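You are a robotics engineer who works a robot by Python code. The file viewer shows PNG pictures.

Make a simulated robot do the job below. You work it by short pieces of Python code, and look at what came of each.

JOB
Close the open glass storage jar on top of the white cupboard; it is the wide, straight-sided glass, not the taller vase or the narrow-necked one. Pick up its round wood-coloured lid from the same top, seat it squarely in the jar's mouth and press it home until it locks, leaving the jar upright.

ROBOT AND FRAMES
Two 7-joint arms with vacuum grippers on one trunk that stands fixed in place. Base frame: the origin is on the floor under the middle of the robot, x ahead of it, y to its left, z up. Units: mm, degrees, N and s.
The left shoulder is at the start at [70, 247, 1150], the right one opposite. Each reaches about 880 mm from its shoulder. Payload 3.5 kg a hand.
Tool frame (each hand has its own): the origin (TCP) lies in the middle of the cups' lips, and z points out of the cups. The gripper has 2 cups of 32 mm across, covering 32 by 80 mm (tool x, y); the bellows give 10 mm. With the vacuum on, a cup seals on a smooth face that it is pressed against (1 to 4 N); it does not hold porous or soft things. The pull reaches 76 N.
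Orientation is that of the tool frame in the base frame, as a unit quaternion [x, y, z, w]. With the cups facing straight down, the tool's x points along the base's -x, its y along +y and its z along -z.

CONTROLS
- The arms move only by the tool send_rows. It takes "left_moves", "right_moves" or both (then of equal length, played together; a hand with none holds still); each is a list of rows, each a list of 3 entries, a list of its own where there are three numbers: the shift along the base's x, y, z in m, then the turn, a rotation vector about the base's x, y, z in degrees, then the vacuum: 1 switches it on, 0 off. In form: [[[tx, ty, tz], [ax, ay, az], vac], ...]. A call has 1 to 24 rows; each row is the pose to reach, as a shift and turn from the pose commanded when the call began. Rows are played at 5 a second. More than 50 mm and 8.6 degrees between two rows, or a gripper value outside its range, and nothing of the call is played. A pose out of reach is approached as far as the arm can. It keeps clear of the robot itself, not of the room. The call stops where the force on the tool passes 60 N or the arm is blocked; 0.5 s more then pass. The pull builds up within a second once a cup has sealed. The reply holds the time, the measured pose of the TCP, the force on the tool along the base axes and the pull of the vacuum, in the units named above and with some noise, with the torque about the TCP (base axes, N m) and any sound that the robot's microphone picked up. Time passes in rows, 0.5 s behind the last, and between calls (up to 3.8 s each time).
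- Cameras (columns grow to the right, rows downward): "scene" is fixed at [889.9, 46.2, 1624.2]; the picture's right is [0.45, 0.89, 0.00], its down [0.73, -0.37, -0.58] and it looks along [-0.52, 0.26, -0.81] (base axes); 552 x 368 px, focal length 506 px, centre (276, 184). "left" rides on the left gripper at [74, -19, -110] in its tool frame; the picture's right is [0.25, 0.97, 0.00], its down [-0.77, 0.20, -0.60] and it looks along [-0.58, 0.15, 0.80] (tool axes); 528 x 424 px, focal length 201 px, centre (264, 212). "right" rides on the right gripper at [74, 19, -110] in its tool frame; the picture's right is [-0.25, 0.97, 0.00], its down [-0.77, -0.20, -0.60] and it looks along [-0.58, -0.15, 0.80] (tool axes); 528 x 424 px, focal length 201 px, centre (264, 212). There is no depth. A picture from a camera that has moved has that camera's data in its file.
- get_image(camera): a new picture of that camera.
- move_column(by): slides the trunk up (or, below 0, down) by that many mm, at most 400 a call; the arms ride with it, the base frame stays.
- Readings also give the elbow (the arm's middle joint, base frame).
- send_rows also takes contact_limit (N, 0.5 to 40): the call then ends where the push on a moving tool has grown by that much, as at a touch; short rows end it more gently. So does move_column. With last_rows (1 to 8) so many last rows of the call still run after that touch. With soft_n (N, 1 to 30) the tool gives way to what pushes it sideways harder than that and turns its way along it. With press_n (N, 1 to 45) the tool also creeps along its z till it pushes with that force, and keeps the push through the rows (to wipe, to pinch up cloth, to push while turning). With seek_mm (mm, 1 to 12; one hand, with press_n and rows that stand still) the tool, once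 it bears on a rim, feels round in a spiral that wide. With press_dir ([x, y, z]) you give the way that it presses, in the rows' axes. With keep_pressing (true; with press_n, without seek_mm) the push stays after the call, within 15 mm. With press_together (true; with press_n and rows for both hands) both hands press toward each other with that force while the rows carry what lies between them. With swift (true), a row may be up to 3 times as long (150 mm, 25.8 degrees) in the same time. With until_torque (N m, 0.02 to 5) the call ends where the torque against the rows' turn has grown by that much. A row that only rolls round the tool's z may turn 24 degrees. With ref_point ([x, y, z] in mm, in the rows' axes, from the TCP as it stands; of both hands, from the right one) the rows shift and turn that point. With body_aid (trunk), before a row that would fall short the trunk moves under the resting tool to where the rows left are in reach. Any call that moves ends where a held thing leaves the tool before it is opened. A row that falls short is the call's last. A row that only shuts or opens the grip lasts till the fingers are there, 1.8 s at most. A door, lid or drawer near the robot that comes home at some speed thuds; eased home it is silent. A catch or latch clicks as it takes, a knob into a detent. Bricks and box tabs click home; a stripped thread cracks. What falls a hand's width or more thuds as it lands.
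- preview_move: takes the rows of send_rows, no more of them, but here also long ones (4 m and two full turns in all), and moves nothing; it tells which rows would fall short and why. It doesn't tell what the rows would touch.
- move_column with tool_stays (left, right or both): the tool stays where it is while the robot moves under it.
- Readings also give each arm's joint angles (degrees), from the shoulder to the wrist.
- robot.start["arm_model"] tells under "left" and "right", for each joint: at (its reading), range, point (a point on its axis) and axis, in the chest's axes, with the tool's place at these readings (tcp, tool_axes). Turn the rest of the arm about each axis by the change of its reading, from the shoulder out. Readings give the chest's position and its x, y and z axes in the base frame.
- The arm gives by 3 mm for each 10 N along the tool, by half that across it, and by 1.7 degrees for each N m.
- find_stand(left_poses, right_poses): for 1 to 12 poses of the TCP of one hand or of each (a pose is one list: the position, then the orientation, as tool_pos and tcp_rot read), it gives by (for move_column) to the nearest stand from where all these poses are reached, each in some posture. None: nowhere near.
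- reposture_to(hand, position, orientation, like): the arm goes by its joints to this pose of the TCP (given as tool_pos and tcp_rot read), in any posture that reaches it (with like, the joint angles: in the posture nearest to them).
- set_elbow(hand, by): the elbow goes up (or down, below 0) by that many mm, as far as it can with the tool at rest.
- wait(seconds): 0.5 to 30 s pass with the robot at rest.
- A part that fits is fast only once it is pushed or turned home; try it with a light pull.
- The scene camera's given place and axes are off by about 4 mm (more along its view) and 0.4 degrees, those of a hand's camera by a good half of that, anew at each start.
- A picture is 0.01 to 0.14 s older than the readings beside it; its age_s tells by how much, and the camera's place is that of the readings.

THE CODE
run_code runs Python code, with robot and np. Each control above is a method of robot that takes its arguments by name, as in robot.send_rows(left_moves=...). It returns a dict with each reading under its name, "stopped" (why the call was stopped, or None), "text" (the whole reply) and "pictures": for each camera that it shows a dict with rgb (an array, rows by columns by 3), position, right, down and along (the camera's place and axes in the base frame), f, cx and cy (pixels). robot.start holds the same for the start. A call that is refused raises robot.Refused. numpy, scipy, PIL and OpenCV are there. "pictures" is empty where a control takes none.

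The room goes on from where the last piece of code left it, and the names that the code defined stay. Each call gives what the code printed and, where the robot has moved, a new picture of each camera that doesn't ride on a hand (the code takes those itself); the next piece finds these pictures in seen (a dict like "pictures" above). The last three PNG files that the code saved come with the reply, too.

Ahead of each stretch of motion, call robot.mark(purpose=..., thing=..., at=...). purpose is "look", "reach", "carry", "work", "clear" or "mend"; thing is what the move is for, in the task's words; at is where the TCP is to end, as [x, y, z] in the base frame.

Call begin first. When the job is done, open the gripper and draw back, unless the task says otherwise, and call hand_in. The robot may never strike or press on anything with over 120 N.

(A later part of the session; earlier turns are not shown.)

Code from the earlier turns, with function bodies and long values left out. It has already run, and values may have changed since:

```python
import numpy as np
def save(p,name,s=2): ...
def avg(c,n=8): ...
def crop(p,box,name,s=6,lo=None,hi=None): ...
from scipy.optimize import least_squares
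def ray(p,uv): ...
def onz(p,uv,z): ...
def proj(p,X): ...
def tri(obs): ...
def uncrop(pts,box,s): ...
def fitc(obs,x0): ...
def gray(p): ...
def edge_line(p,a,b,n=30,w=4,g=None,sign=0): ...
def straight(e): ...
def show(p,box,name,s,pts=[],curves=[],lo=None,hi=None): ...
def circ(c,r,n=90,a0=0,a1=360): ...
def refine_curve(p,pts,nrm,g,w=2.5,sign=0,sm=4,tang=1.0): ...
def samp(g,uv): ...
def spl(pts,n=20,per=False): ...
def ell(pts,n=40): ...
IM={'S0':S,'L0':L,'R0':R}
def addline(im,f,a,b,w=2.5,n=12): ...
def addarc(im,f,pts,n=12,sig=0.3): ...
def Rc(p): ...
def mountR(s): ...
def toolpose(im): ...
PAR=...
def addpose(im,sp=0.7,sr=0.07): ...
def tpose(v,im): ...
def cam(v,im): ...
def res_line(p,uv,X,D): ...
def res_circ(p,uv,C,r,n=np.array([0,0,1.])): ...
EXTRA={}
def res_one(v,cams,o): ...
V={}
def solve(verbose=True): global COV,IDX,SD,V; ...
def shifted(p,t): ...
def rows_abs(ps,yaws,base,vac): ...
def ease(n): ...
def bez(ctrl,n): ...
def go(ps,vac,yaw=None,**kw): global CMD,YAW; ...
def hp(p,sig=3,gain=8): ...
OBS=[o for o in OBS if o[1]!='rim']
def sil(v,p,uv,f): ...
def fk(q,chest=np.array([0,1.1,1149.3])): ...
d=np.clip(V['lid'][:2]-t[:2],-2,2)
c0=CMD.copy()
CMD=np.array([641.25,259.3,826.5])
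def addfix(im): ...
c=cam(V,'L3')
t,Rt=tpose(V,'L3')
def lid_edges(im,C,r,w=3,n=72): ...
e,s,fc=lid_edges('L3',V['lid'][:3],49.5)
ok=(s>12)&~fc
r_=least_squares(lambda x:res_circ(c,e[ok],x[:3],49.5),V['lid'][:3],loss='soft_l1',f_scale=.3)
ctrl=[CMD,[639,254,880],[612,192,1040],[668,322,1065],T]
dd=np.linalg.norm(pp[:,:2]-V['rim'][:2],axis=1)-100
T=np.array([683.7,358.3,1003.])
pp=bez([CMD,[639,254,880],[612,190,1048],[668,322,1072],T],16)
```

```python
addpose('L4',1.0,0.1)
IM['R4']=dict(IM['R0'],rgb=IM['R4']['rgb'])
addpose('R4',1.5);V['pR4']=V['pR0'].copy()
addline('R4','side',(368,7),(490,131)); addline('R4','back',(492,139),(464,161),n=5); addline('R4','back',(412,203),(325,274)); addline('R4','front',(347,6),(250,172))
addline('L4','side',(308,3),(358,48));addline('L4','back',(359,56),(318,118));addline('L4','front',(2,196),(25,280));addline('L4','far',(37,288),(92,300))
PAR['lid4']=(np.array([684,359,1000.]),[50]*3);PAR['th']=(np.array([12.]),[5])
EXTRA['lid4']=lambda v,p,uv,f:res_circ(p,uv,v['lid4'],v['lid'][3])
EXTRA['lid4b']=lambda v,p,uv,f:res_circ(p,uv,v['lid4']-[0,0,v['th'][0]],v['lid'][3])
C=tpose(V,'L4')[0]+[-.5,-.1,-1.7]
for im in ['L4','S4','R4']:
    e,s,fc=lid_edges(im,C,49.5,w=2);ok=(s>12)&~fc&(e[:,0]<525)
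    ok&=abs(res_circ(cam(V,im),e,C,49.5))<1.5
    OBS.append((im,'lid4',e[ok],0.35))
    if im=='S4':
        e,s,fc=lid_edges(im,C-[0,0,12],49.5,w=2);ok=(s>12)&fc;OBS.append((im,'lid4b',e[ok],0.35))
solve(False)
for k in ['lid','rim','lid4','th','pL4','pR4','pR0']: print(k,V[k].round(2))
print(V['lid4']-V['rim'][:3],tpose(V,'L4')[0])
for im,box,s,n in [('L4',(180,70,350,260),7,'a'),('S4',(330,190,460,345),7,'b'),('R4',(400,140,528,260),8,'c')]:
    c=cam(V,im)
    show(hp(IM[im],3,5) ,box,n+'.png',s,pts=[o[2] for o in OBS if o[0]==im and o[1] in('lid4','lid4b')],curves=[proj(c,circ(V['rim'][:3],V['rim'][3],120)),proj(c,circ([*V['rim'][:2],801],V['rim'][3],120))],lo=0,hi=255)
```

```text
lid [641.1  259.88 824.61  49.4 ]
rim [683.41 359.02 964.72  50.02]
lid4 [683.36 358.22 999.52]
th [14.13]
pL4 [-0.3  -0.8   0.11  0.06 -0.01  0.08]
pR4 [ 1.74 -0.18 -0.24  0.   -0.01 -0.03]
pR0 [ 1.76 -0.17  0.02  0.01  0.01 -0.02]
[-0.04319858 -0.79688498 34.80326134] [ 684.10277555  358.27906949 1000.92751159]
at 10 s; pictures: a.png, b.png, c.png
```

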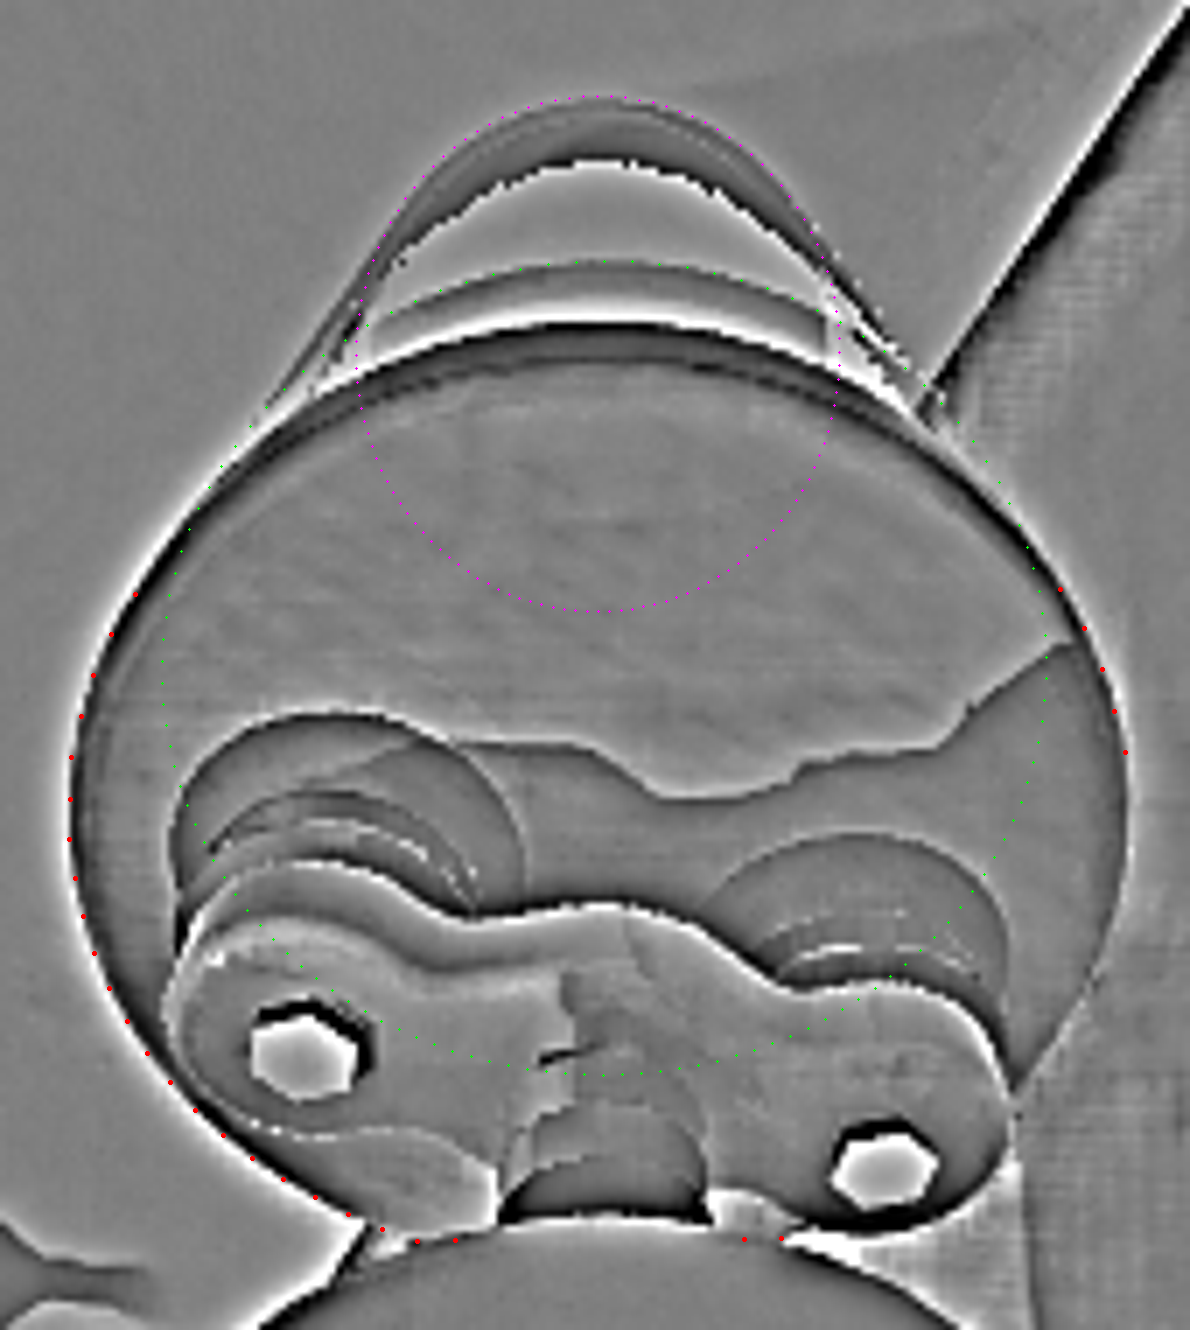

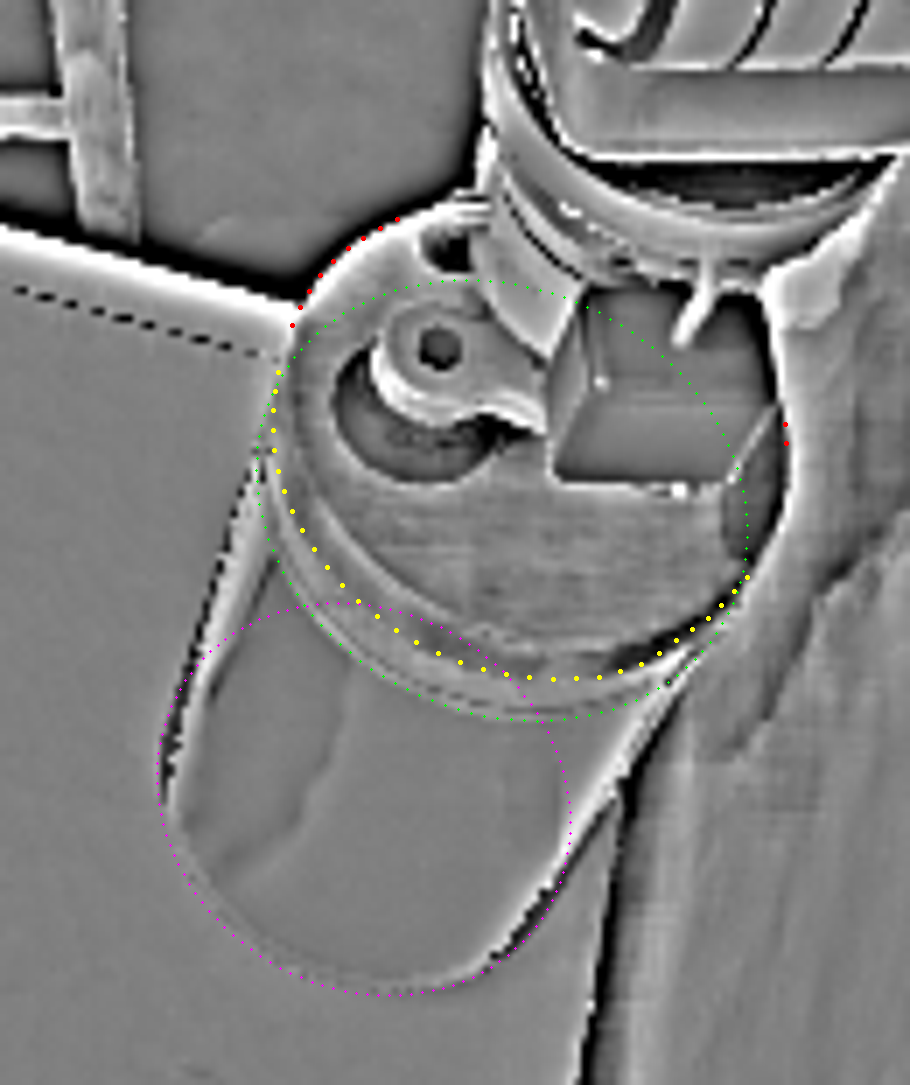

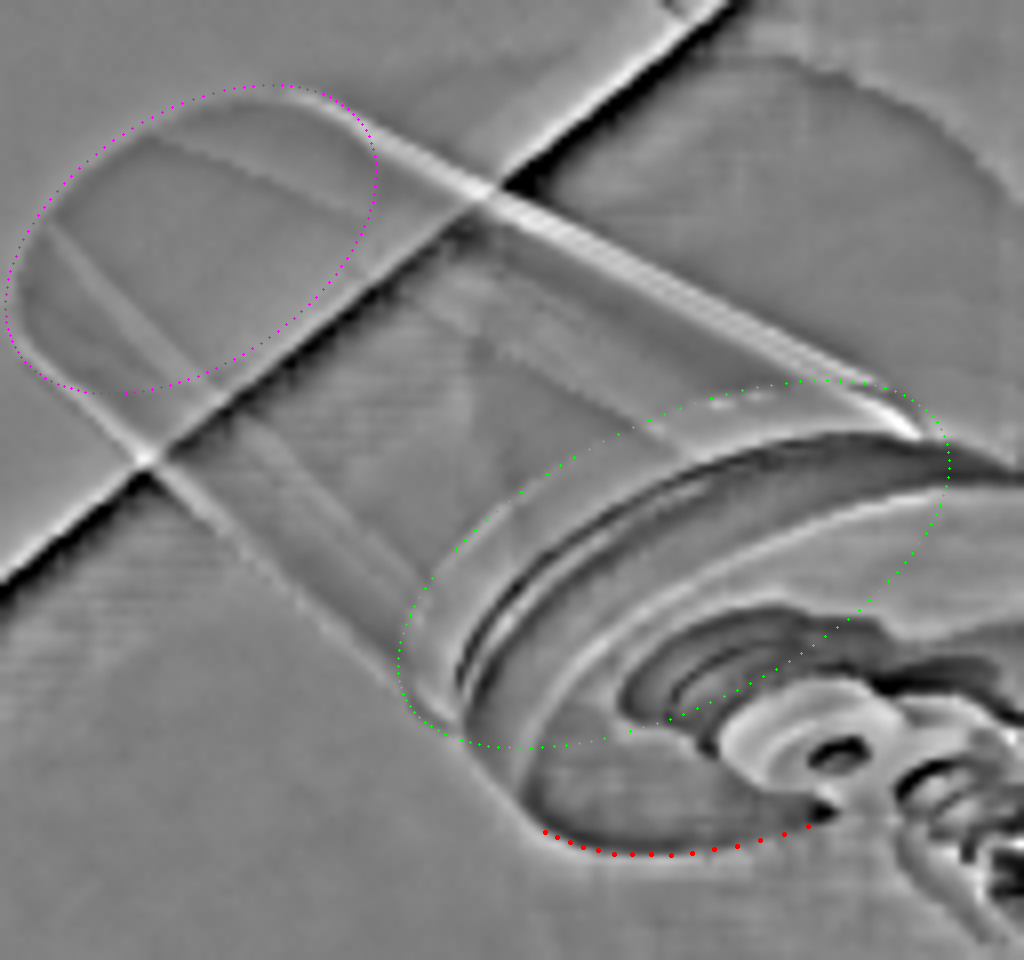

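```python
robot.mark(purpose='carry',thing='round wood-coloured lid',at=[684.0,359.1,980.5])
c0=CMD.copy()
r5=go([c0+[0.2,0.8,-k] for k in (4,7,9,11,13,15,17,19,21,23)],1,contact_limit=6)
def measure(n):
    IM['L%d'%n]=avg('left',12);IM['S%d'%n]=avg('scene',12);IM['R%d'%n]=dict(IM['R0'],rgb=avg('right',12)['rgb'])
    V['pL%d'%n]=V['pL4'].copy();V['pR%d'%n]=V['pR4'].copy()
    t=tpose(V,'L%d'%n)[0];print('tcp',t.round(1));return t
def fitlid(n,C):
    for it in range(2):
        ob=[]
        for im in ['S%d'%n,'R%d'%n]:
            e,s,fc=lid_edges(im,C,49.4,w=2.5);ok=(s>12)&~fc&(e[:,0]<525)&(abs(res_circ(cam(V,im),e,C,49.4))<2);ob.append((im,e[ok],0))
            if im[0]=='S':
                e,s,fc=lid_edges(im,C-[0,0,14.13],49.4,w=2);ok=(s>12)&fc;ob.append((im,e[ok],14.13))
        r=least_squares(lambda x:np.concatenate([res_circ(cam(V,im),e,x-[0,0,h],49.4) for im,e,h in ob]),C,loss='soft_l1',f_scale=.3);C=r.x
    print('lid',C.round(1),'rel rim (underside)',(C-V['rim'][:3]-[0,0,14.13]).round(1),'rms',r.fun.std().round(2));return C
def views(n):
    crop(IM['L%d'%n],(150,50,380,270),'a.png',4,0,230);crop(IM['S%d'%n],(330,190,460,345),'b.png',6,0,230);crop(IM['R%d'%n],(380,120,528,290),'c.png',6,0,230)
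t5=measure(5);C5=fitlid(5,t5+[-.7,0,-1.4]);views(5)
```

```text
time_s: 12.4
left_tool_pos: [684.0, 359.5, 981.2]
left_tcp_rot: [0.258, 0.966, 0.0, -0.001]
left_contact_force: [0.3, 0.8, 3.6]
left_torque: [-0.02, -0.03, 0.01]
left_pull: 75.6
left_joint angles: [116.7, 3.6, -29.0, 53.9, -47.1, -56.2, -5.0]
left_elbow: [398.0, 285.7, 1283.5]
left joints allow a turn about the tool's z of: [200.0, -280.0]
trunk travel left (down, up): [-646.0, 194.0]
chest position: [-1.0, -0.3, 1150.6]
chest axes: [[1.0, 0.0, 0.0004], [0.0, 1.0, 0.0003], [-0.0004, -0.0003, 1.0]]
tcp [683.  357.1 981. ]
lid [683.  359.1 979.8] rel rim (underside) [-0.4  0.1  1. ] rms 0.29
at 12 s; pictures: scene, a.png, b.png, c.png
```

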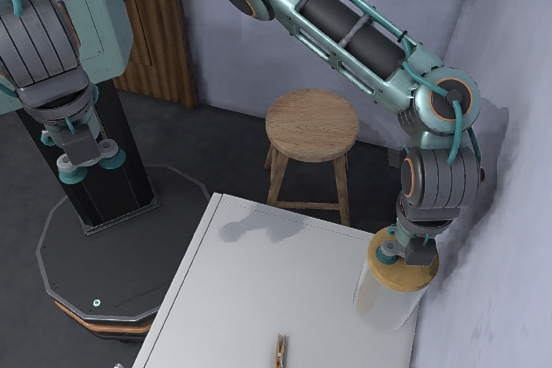

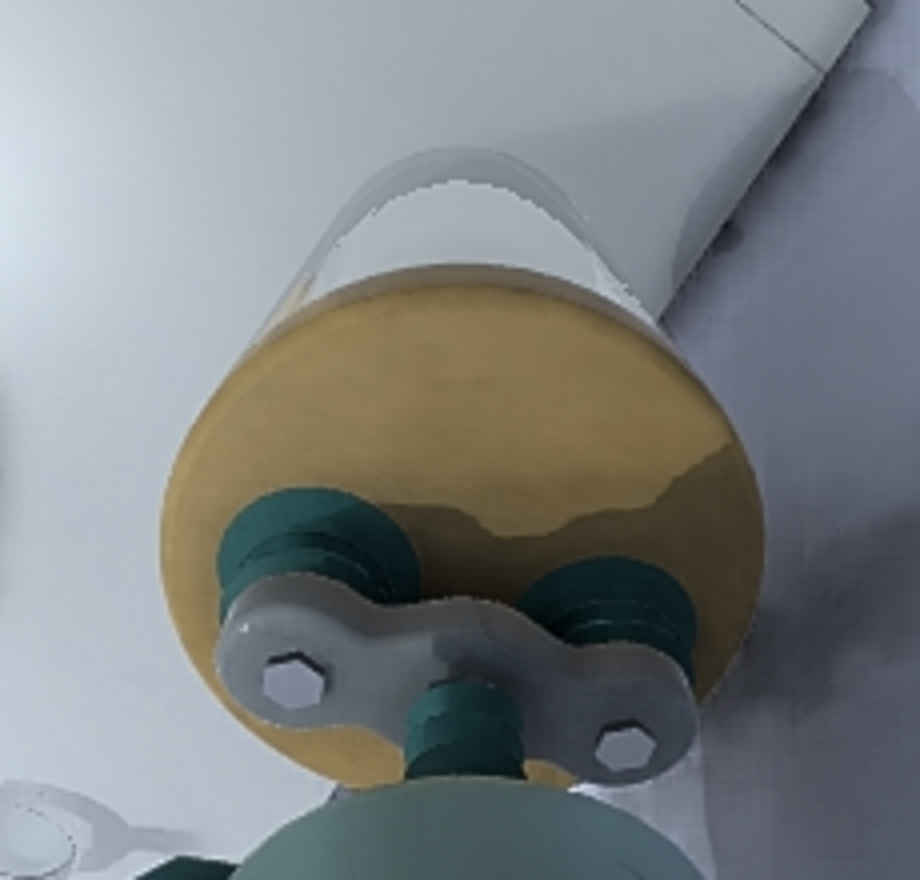

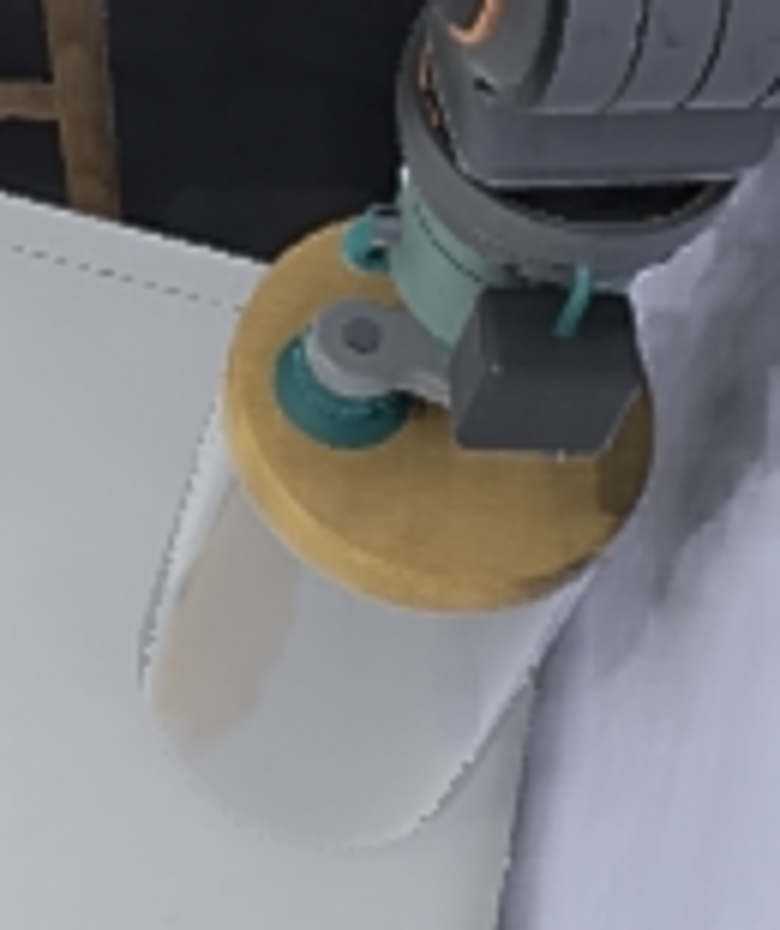

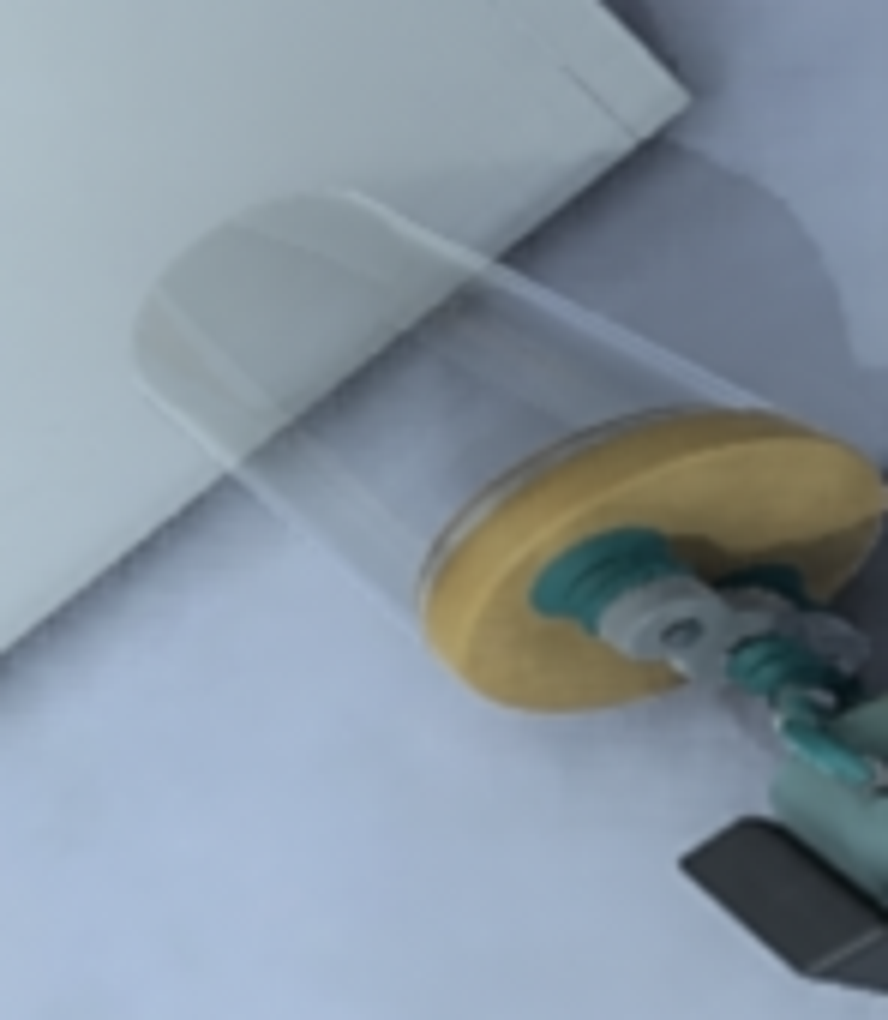

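```python
robot.mark(purpose='work',thing='round wood-coloured lid',at=[684.0,359.3,976.0])
r6=go([CMD]*8,1,press_n=30)
t6=measure(6);C6=fitlid(6,C5-[0,0,.5]);views(6)
```

```text
time_s: 14.2
left_tool_pos: [683.9, 358.4, 977.4]
left_tcp_rot: [0.258, 0.966, 0.002, 0.002]
left_contact_force: [2.3, 1.9, 27.9]
left_mean force: [2.84, 2.09, 22.04]
left_torque: [-0.05, 0.2, 0.02]
left_pull: 75.3
left_joint angles: [115.8, 3.8, -28.8, 53.3, -46.7, -55.9, -5.3]
left_elbow: [403.3, 284.0, 1281.1]
left joints allow a turn about the tool's z of: [200.0, -280.0]
trunk travel left (down, up): [-646.0, 194.0]
chest position: [-3.1, -1.5, 1149.6]
chest axes: [[1.0, 0.0, 0.0028], [0.0, 1.0, 0.0016], [-0.0028, -0.0016, 1.0]]
heard: snap
tcp [684.3 358.3 976. ]
lid [683.  358.6 978.4] rel rim (underside) [-0.4 -0.4 -0.5] rms 0.4
at 14 s; pictures: scene, a.png, b.png, c.png
```

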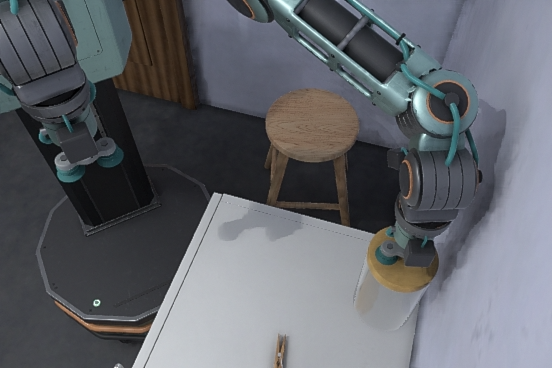

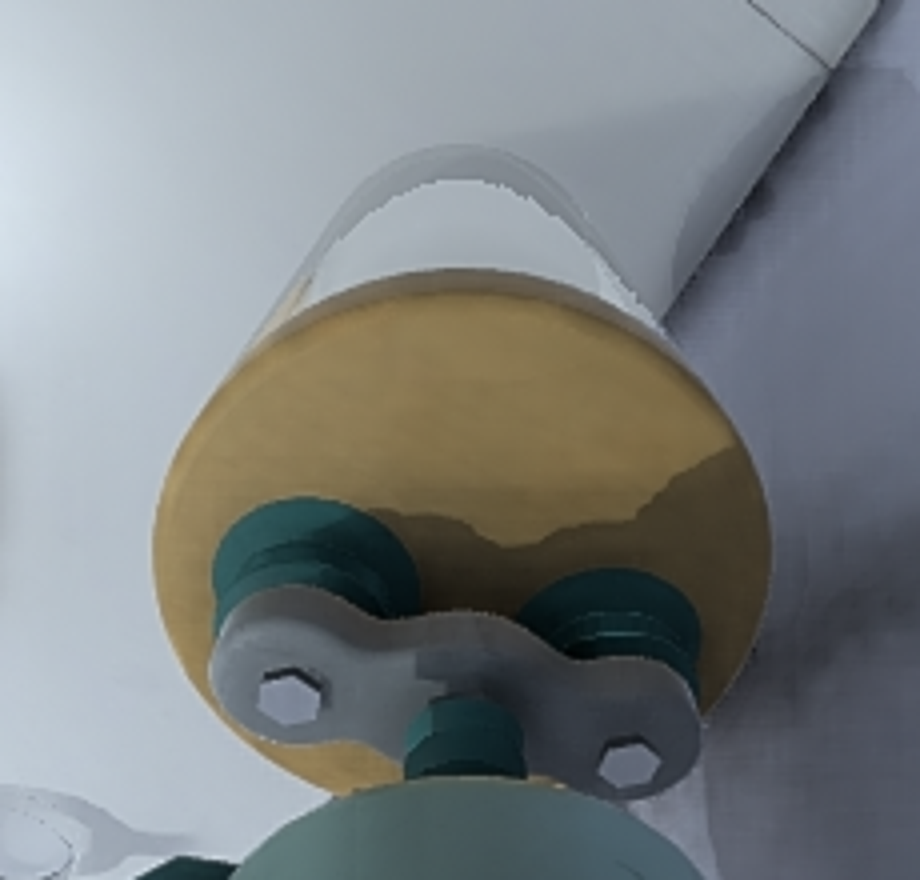

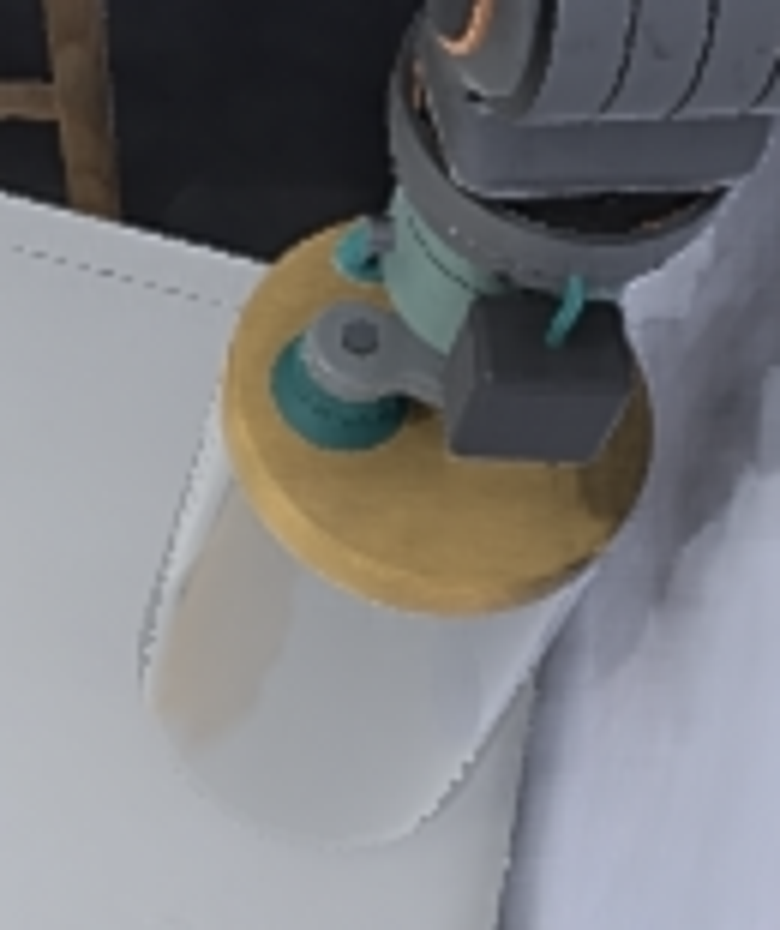

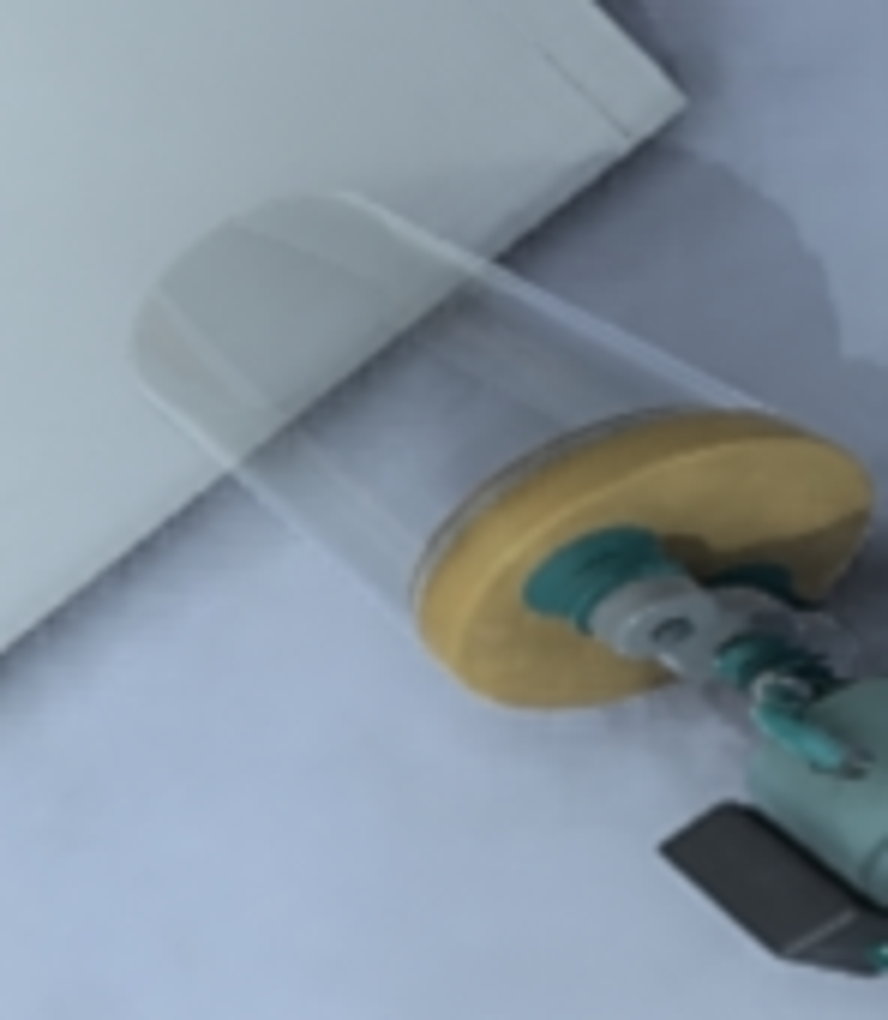

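```python
CMD=np.array([683.9,359.1,969.])
robot.mark(purpose='work',thing='round wood-coloured lid',at=[684.0,359.1,982.5])
c0=CMD.copy()
r7=go([c0+[0,0,k] for k in (5,10,13,15,15,15,15)],1)
t7=measure(7);C7=fitlid(7,C6+[0,0,1]);views(7)
```

```text
time_s: 15.7
left_tool_pos: [684.1, 359.5, 976.3]
left_tcp_rot: [0.257, 0.966, 0.0, -0.001]
left_contact_force: [-0.3, -0.7, -2.5]
left_mean force: [-0.07, 0.51, -2.08]
left_torque: [0.0, -0.07, -0.01]
left_pull: 75.3
left_joint angles: [116.4, 3.4, -29.0, 54.2, -46.8, -55.7, -5.3]
left_elbow: [400.9, 281.1, 1285.2]
left joints allow a turn about the tool's z of: [200.0, -280.0]
trunk travel left (down, up): [-646.0, 194.0]
chest position: [0.4, -0.9, 1149.3]
chest axes: [[1.0, 0.0001, -0.0002], [-0.0001, 1.0, 0.0], [0.0002, 0.0, 1.0]]
tcp [683.9 357.7 975.5]
lid [683.2 358.8 978.5] rel rim (underside) [-0.2 -0.2 -0.4] rms 0.26
at 16 s; pictures: scene, a.png, b.png, c.png
```

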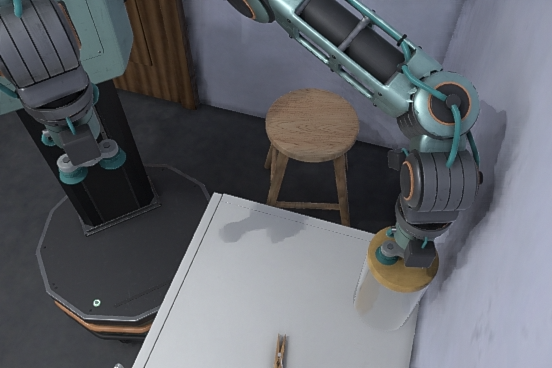

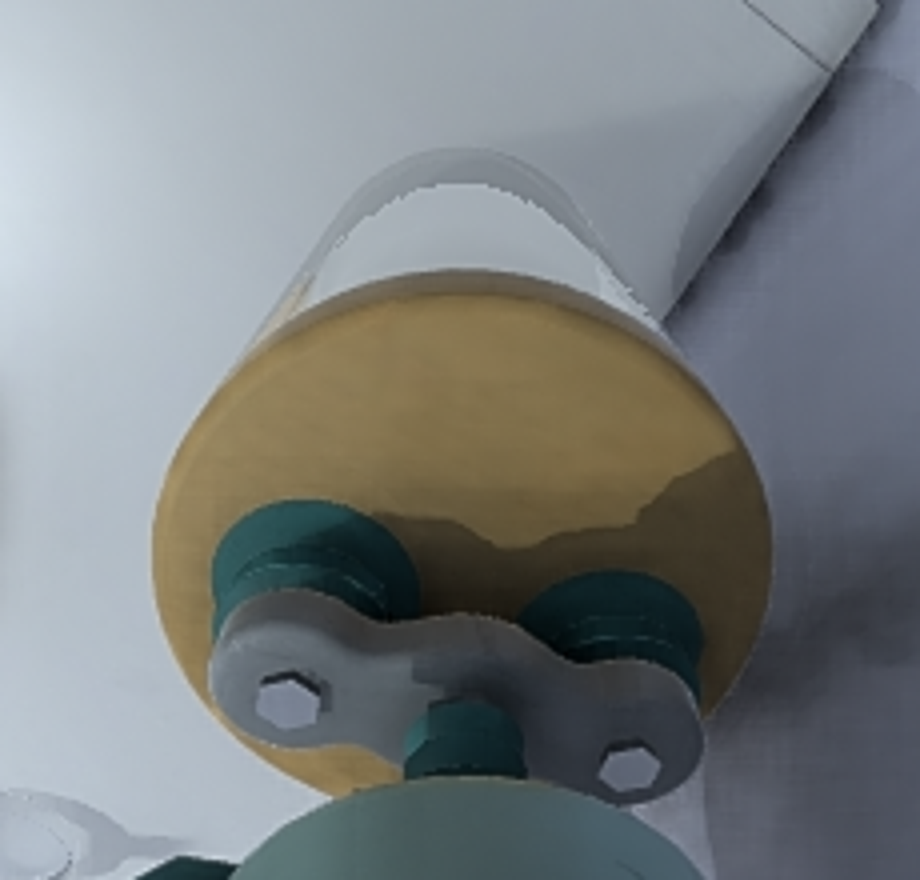

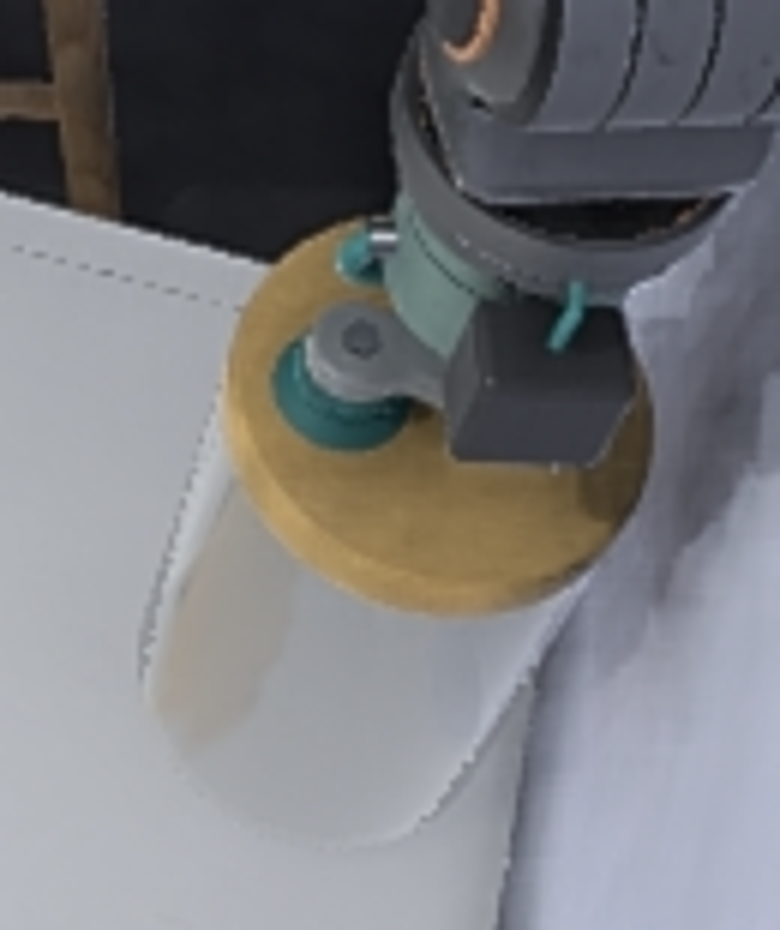

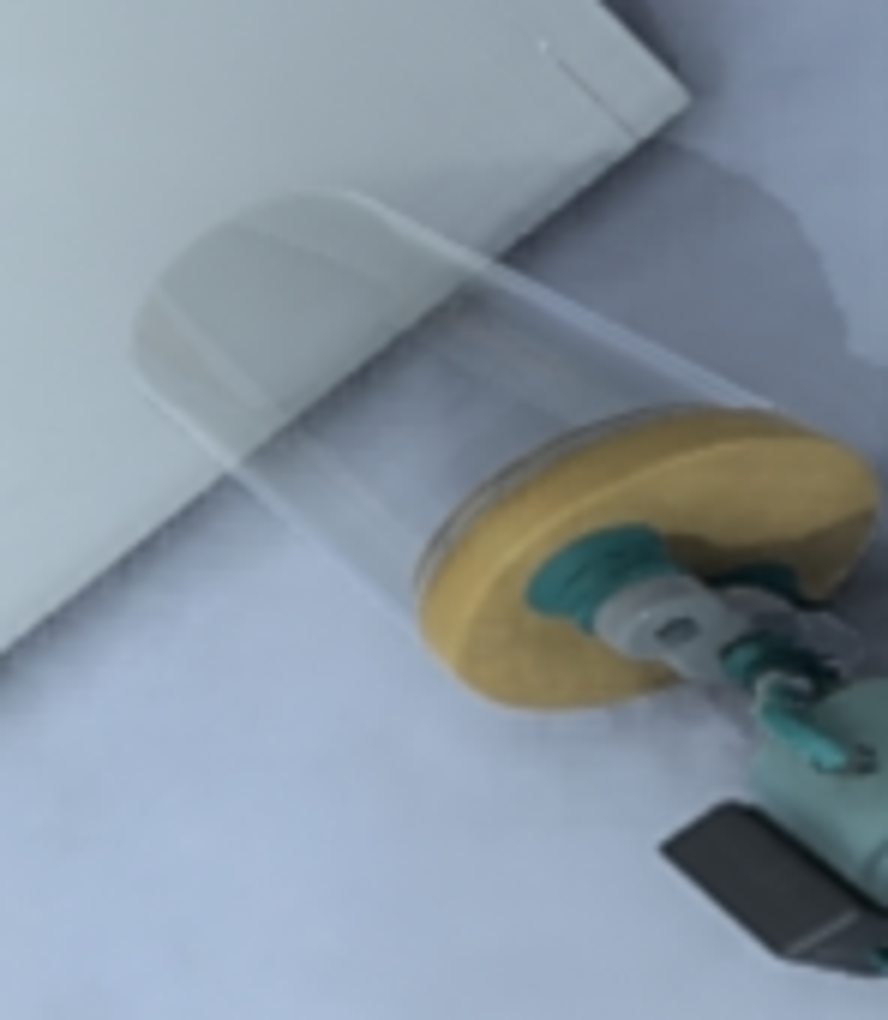

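```python
CMD=np.array([683.9,359.1,977.5])
robot.mark(purpose='work',thing='round wood-coloured lid',at=[684.0,359.1,979.0])
c0=CMD.copy()
r8=go([c0+[0,0,k] for k in (2,3,3,3,3)],1)
t8=measure(8);C8=fitlid(8,C7+[0,0,1]);views(8)
for n in (7,8): print(n,[edge_line(IM['S%d'%n],a,b,n=4,w=2).mean(0).round(2) for a,b in [((384,331.3),(392,331.3)),((362,320),(367,324.5))]])
```

```text
time_s: 16.8
left_tool_pos: [684.1, 359.9, 977.5]
left_tcp_rot: [0.257, 0.966, 0.0, -0.002]
left_contact_force: [-0.1, 0.2, -4.5]
left_mean force: [-0.25, 0.11, -4.04]
left_torque: [0.0, -0.01, 0.03]
left_pull: 75.5
left_joint angles: [116.6, 3.5, -29.0, 54.3, -46.8, -55.9, -5.3]
left_elbow: [399.4, 282.3, 1287.7]
left joints allow a turn about the tool's z of: [200.0, -280.0]
trunk travel left (down, up): [-646.0, 194.0]
chest position: [0.8, -0.7, 1149.3]
chest axes: [[1.0, 0.0, -0.0005], [0.0, 1.0, -0.0002], [0.0005, 0.0002, 1.0]]
tcp [683.4 358.5 977.6]
lid [682.9 359.6 979.8] rel rim (underside) [-0.5  0.5  1. ] rms 0.3
7 [array([388.  , 330.45]), array([364.18, 322.6 ])]
8 [array([388.  , 331.68]), array([364.12, 322.68])]
at 17 s; pictures: scene, a.png, b.png, c.png
```

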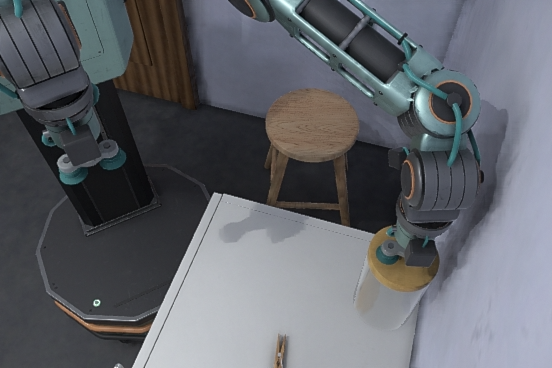

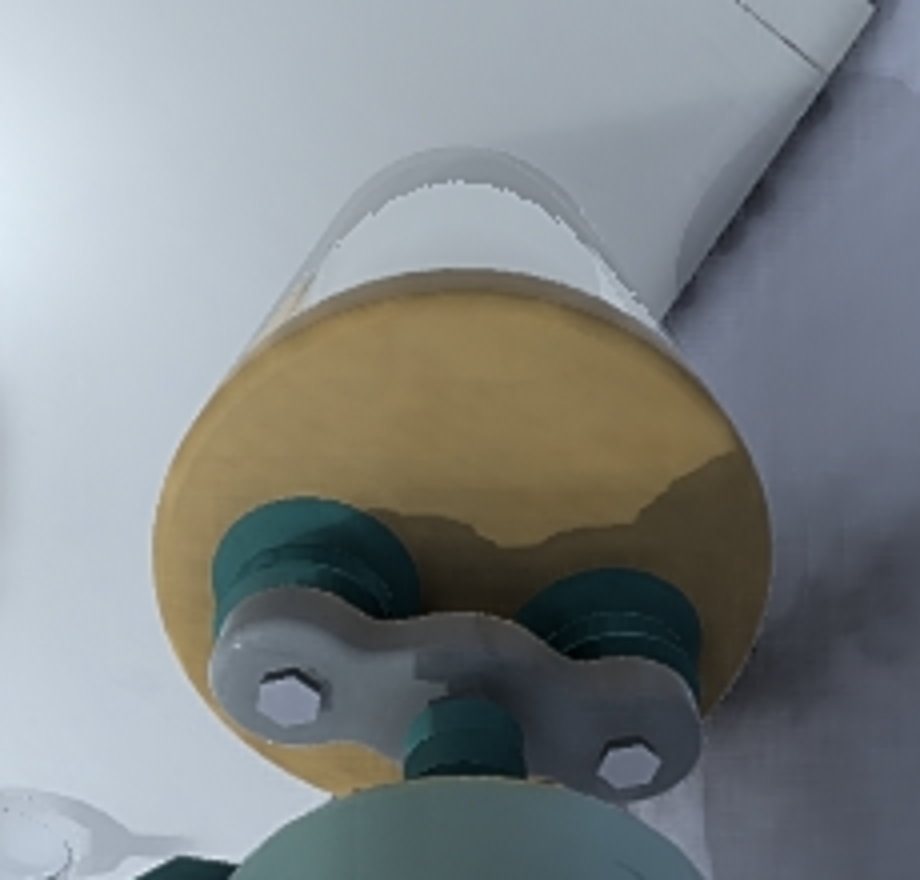

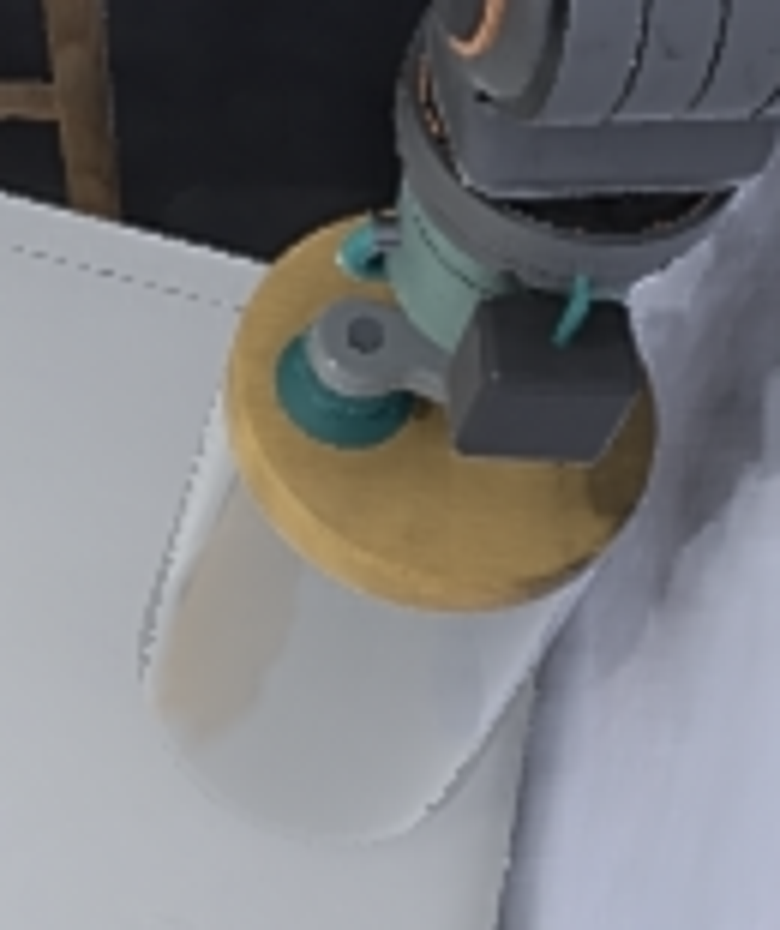

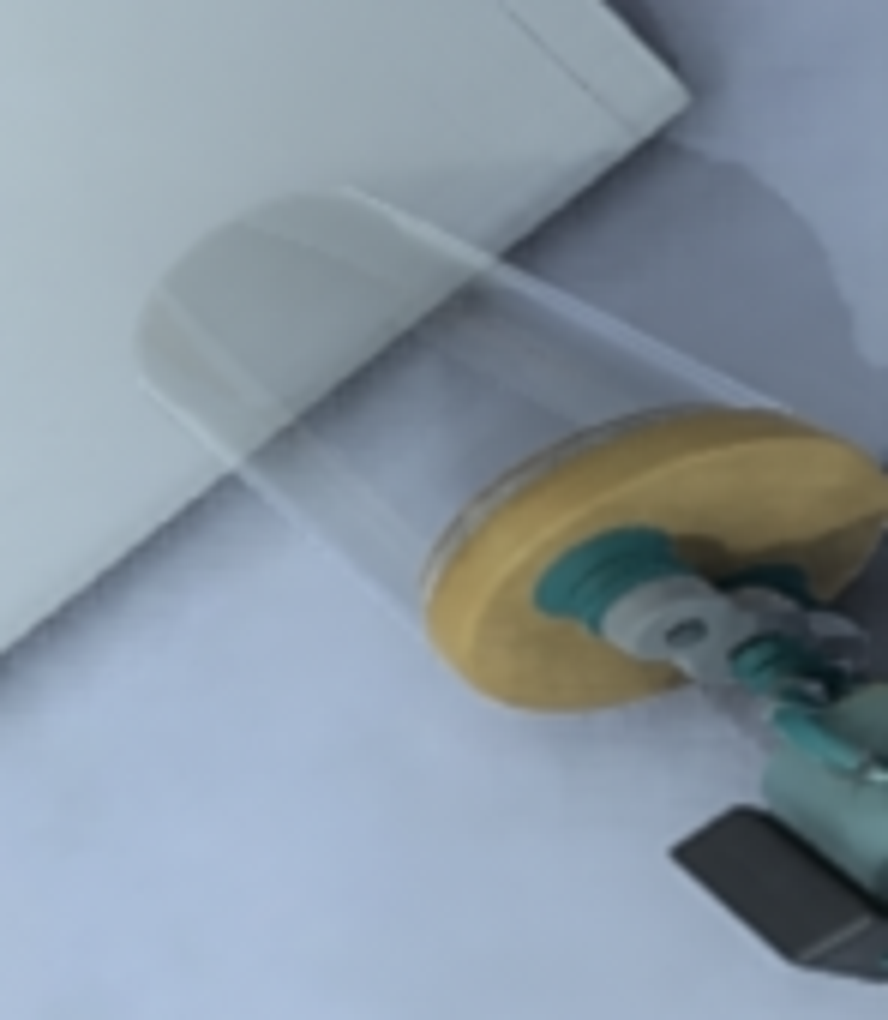

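```python
c0=CMD.copy()
robot.mark(purpose='work',thing='round wood-coloured lid',at=[684.0,359.1,976.0])
r9=go([c0+[0,0,-k] for k in (2.5,4.5,4.5,4.5,4.5)],[1,1,1,0,0])
if r9['left_pull']>2: r9=robot.wait(seconds=0.5);print(r9['left_pull'])
if r9['left_pull']<=2:
    T=np.array([615,300,1075.])
    robot.mark(purpose='clear',thing='round wood-coloured lid',at=[float(x) for x in T])
    r10=go(bez([CMD,CMD+[0,0,45],CMD+[-10,-10,85],T],8),0)
    measure(10);C10=fitlid(10,C7)
    crop(IM['L10'],(0,0,528,424),'a.png',2,0,230);crop(IM['S10'],(260,190,460,368),'b.png',5,0,230);crop(IM['R10'],(380,120,528,290),'c.png',6,0,230)
```

```text
time_s: 18.1
left_tool_pos: [683.4, 359.2, 975.2]
left_tcp_rot: [0.257, 0.966, 0.001, 0.0]
left_contact_force: [0.6, 0.8, 2.5]
left_mean force: [-0.46, 0.58, 2.68]
left_torque: [-0.01, 0.02, 0.0]
left_pull: 0.1
left_joint angles: [116.4, 3.3, -29.2, 54.4, -46.7, -55.4, -5.5]
left_elbow: [401.0, 282.5, 1285.2]
left joints allow a turn about the tool's z of: [200.0, -280.0]
trunk travel left (down, up): [-646.0, 194.0]
chest position: [-0.0, -0.9, 1149.4]
chest axes: [[1.0, 0.0, 0.0002], [0.0, 1.0, 0.0001], [-0.0002, -0.0001, 1.0]]
time_s: 20.1
left_tool_pos: [614.5, 298.7, 1074.9]
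left_tcp_rot: [0.257, 0.966, 0.001, 0.0]
left_contact_force: [-0.1, -0.4, 0.5]
left_torque: [0.0, 0.02, 0.03]
left_pull: 0.0
left_joint angles: [135.1, -8.8, -32.5, 77.9, -51.0, -52.8, -4.5]
left_elbow: [339.5, 209.8, 1383.3]
left joints allow a turn about the tool's z of: [180.0, -250.0]
trunk travel left (down, up): [-646.0, 194.0]
chest position: [0.4, -0.8, 1149.3]
chest axes: [[1.0, 0.0, -0.0002], [0.0, 1.0, -0.0001], [0.0002, 0.0001, 1.0]]
tcp [ 614.4  299.  1073.1]
lid [682.8 359.3 978.9] rel rim (underside) [-0.6  0.2  0.1] rms 0.43
at 20 s; pictures: scene, a.png, b.png, c.png
```

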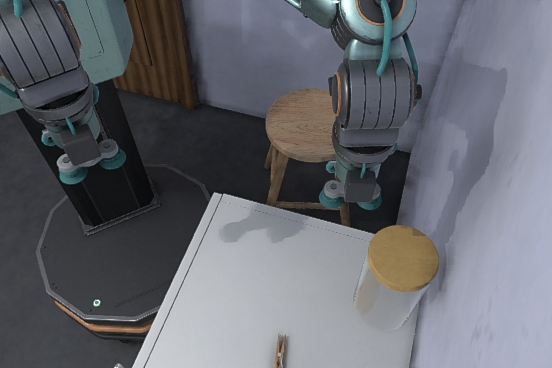

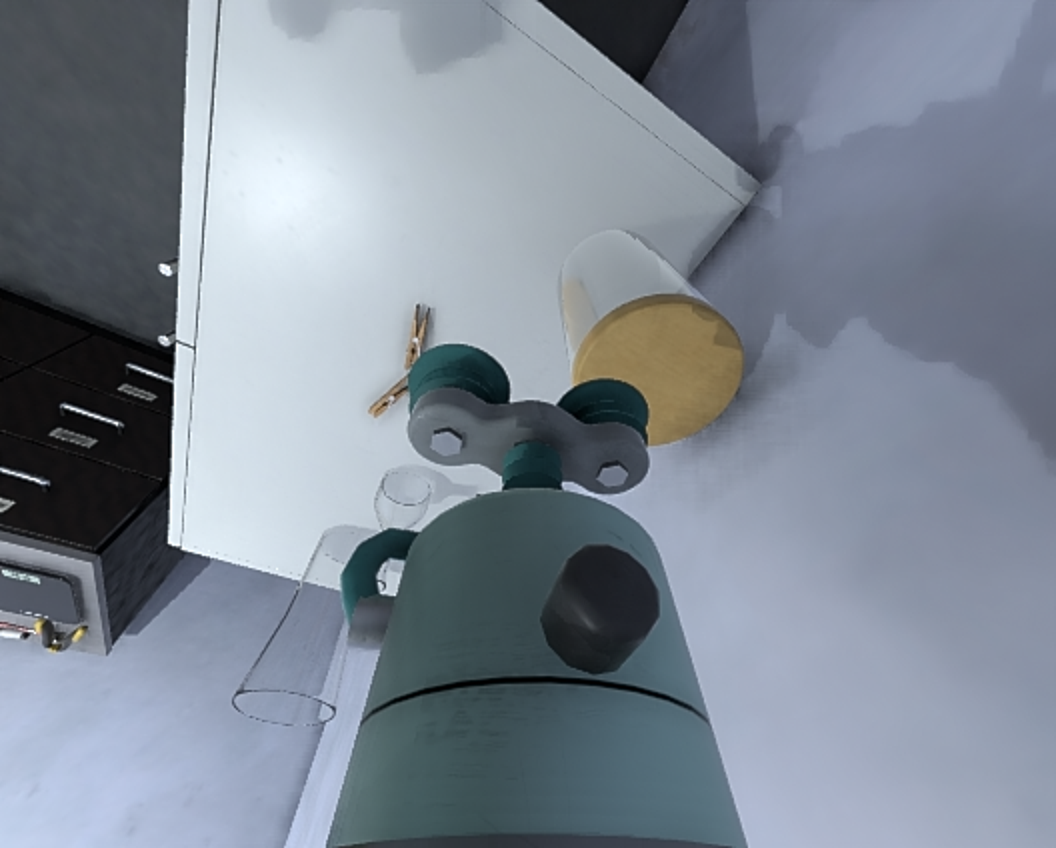

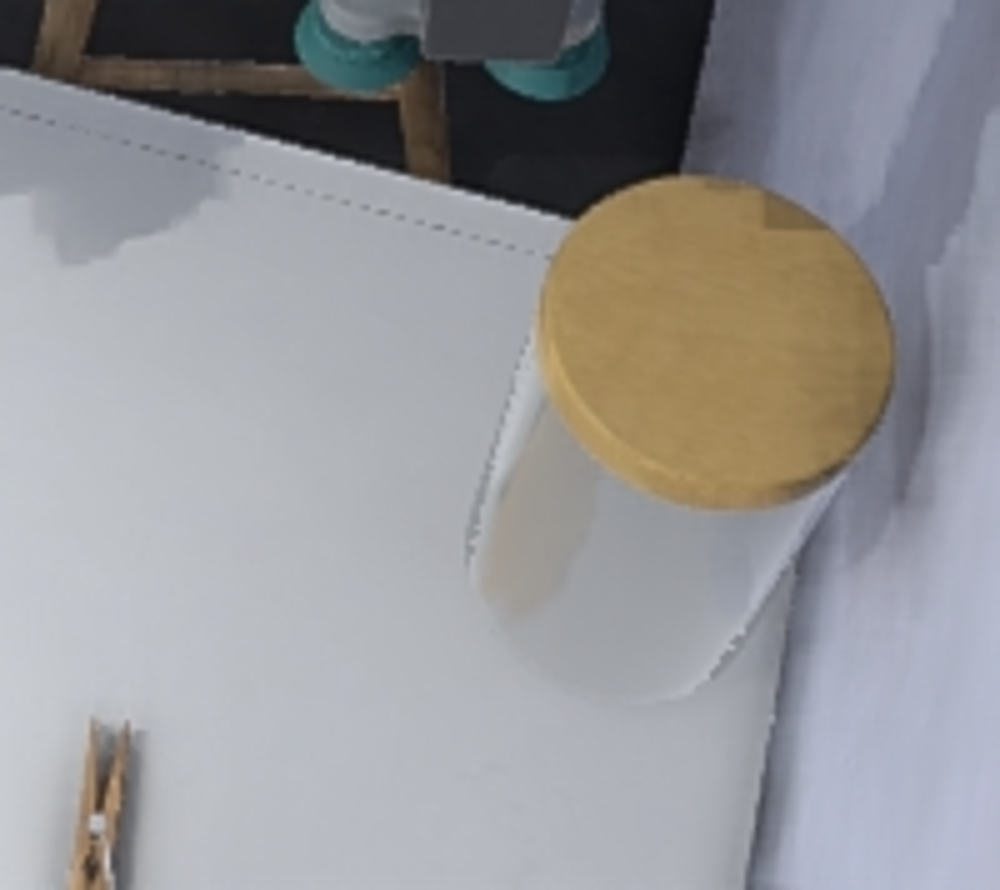

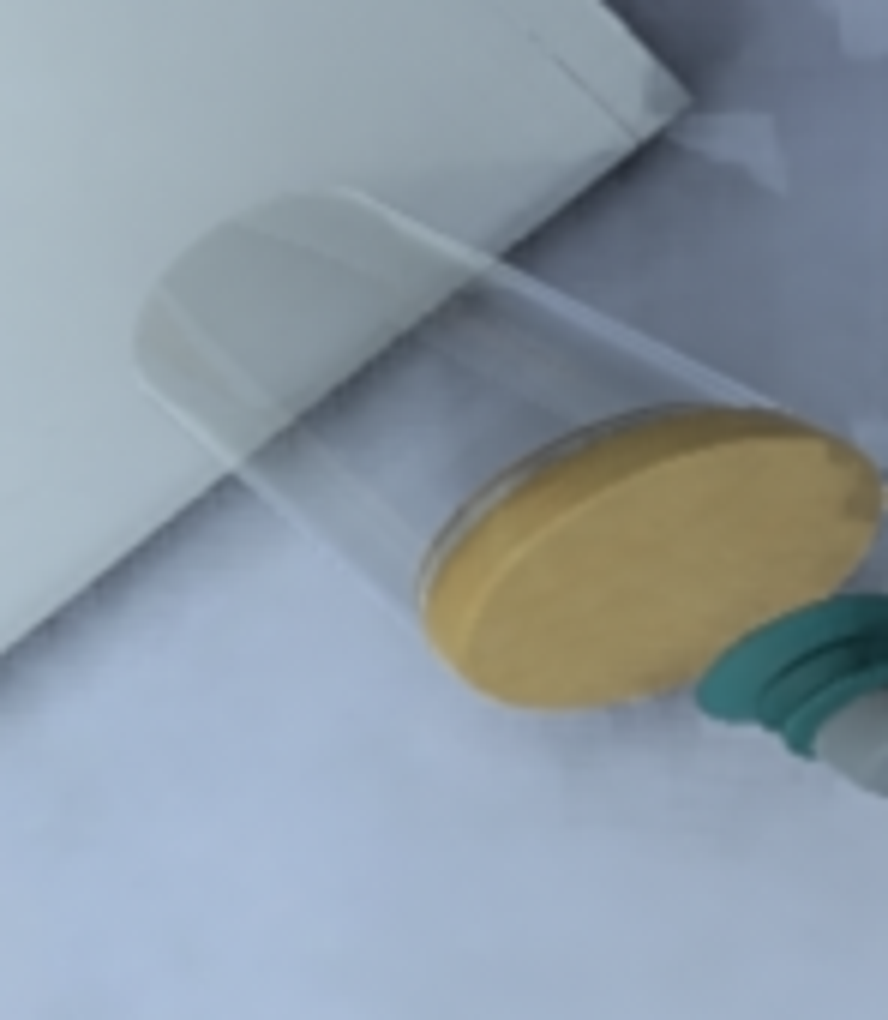

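Request:
hand_in()

```text
Handed in.
```

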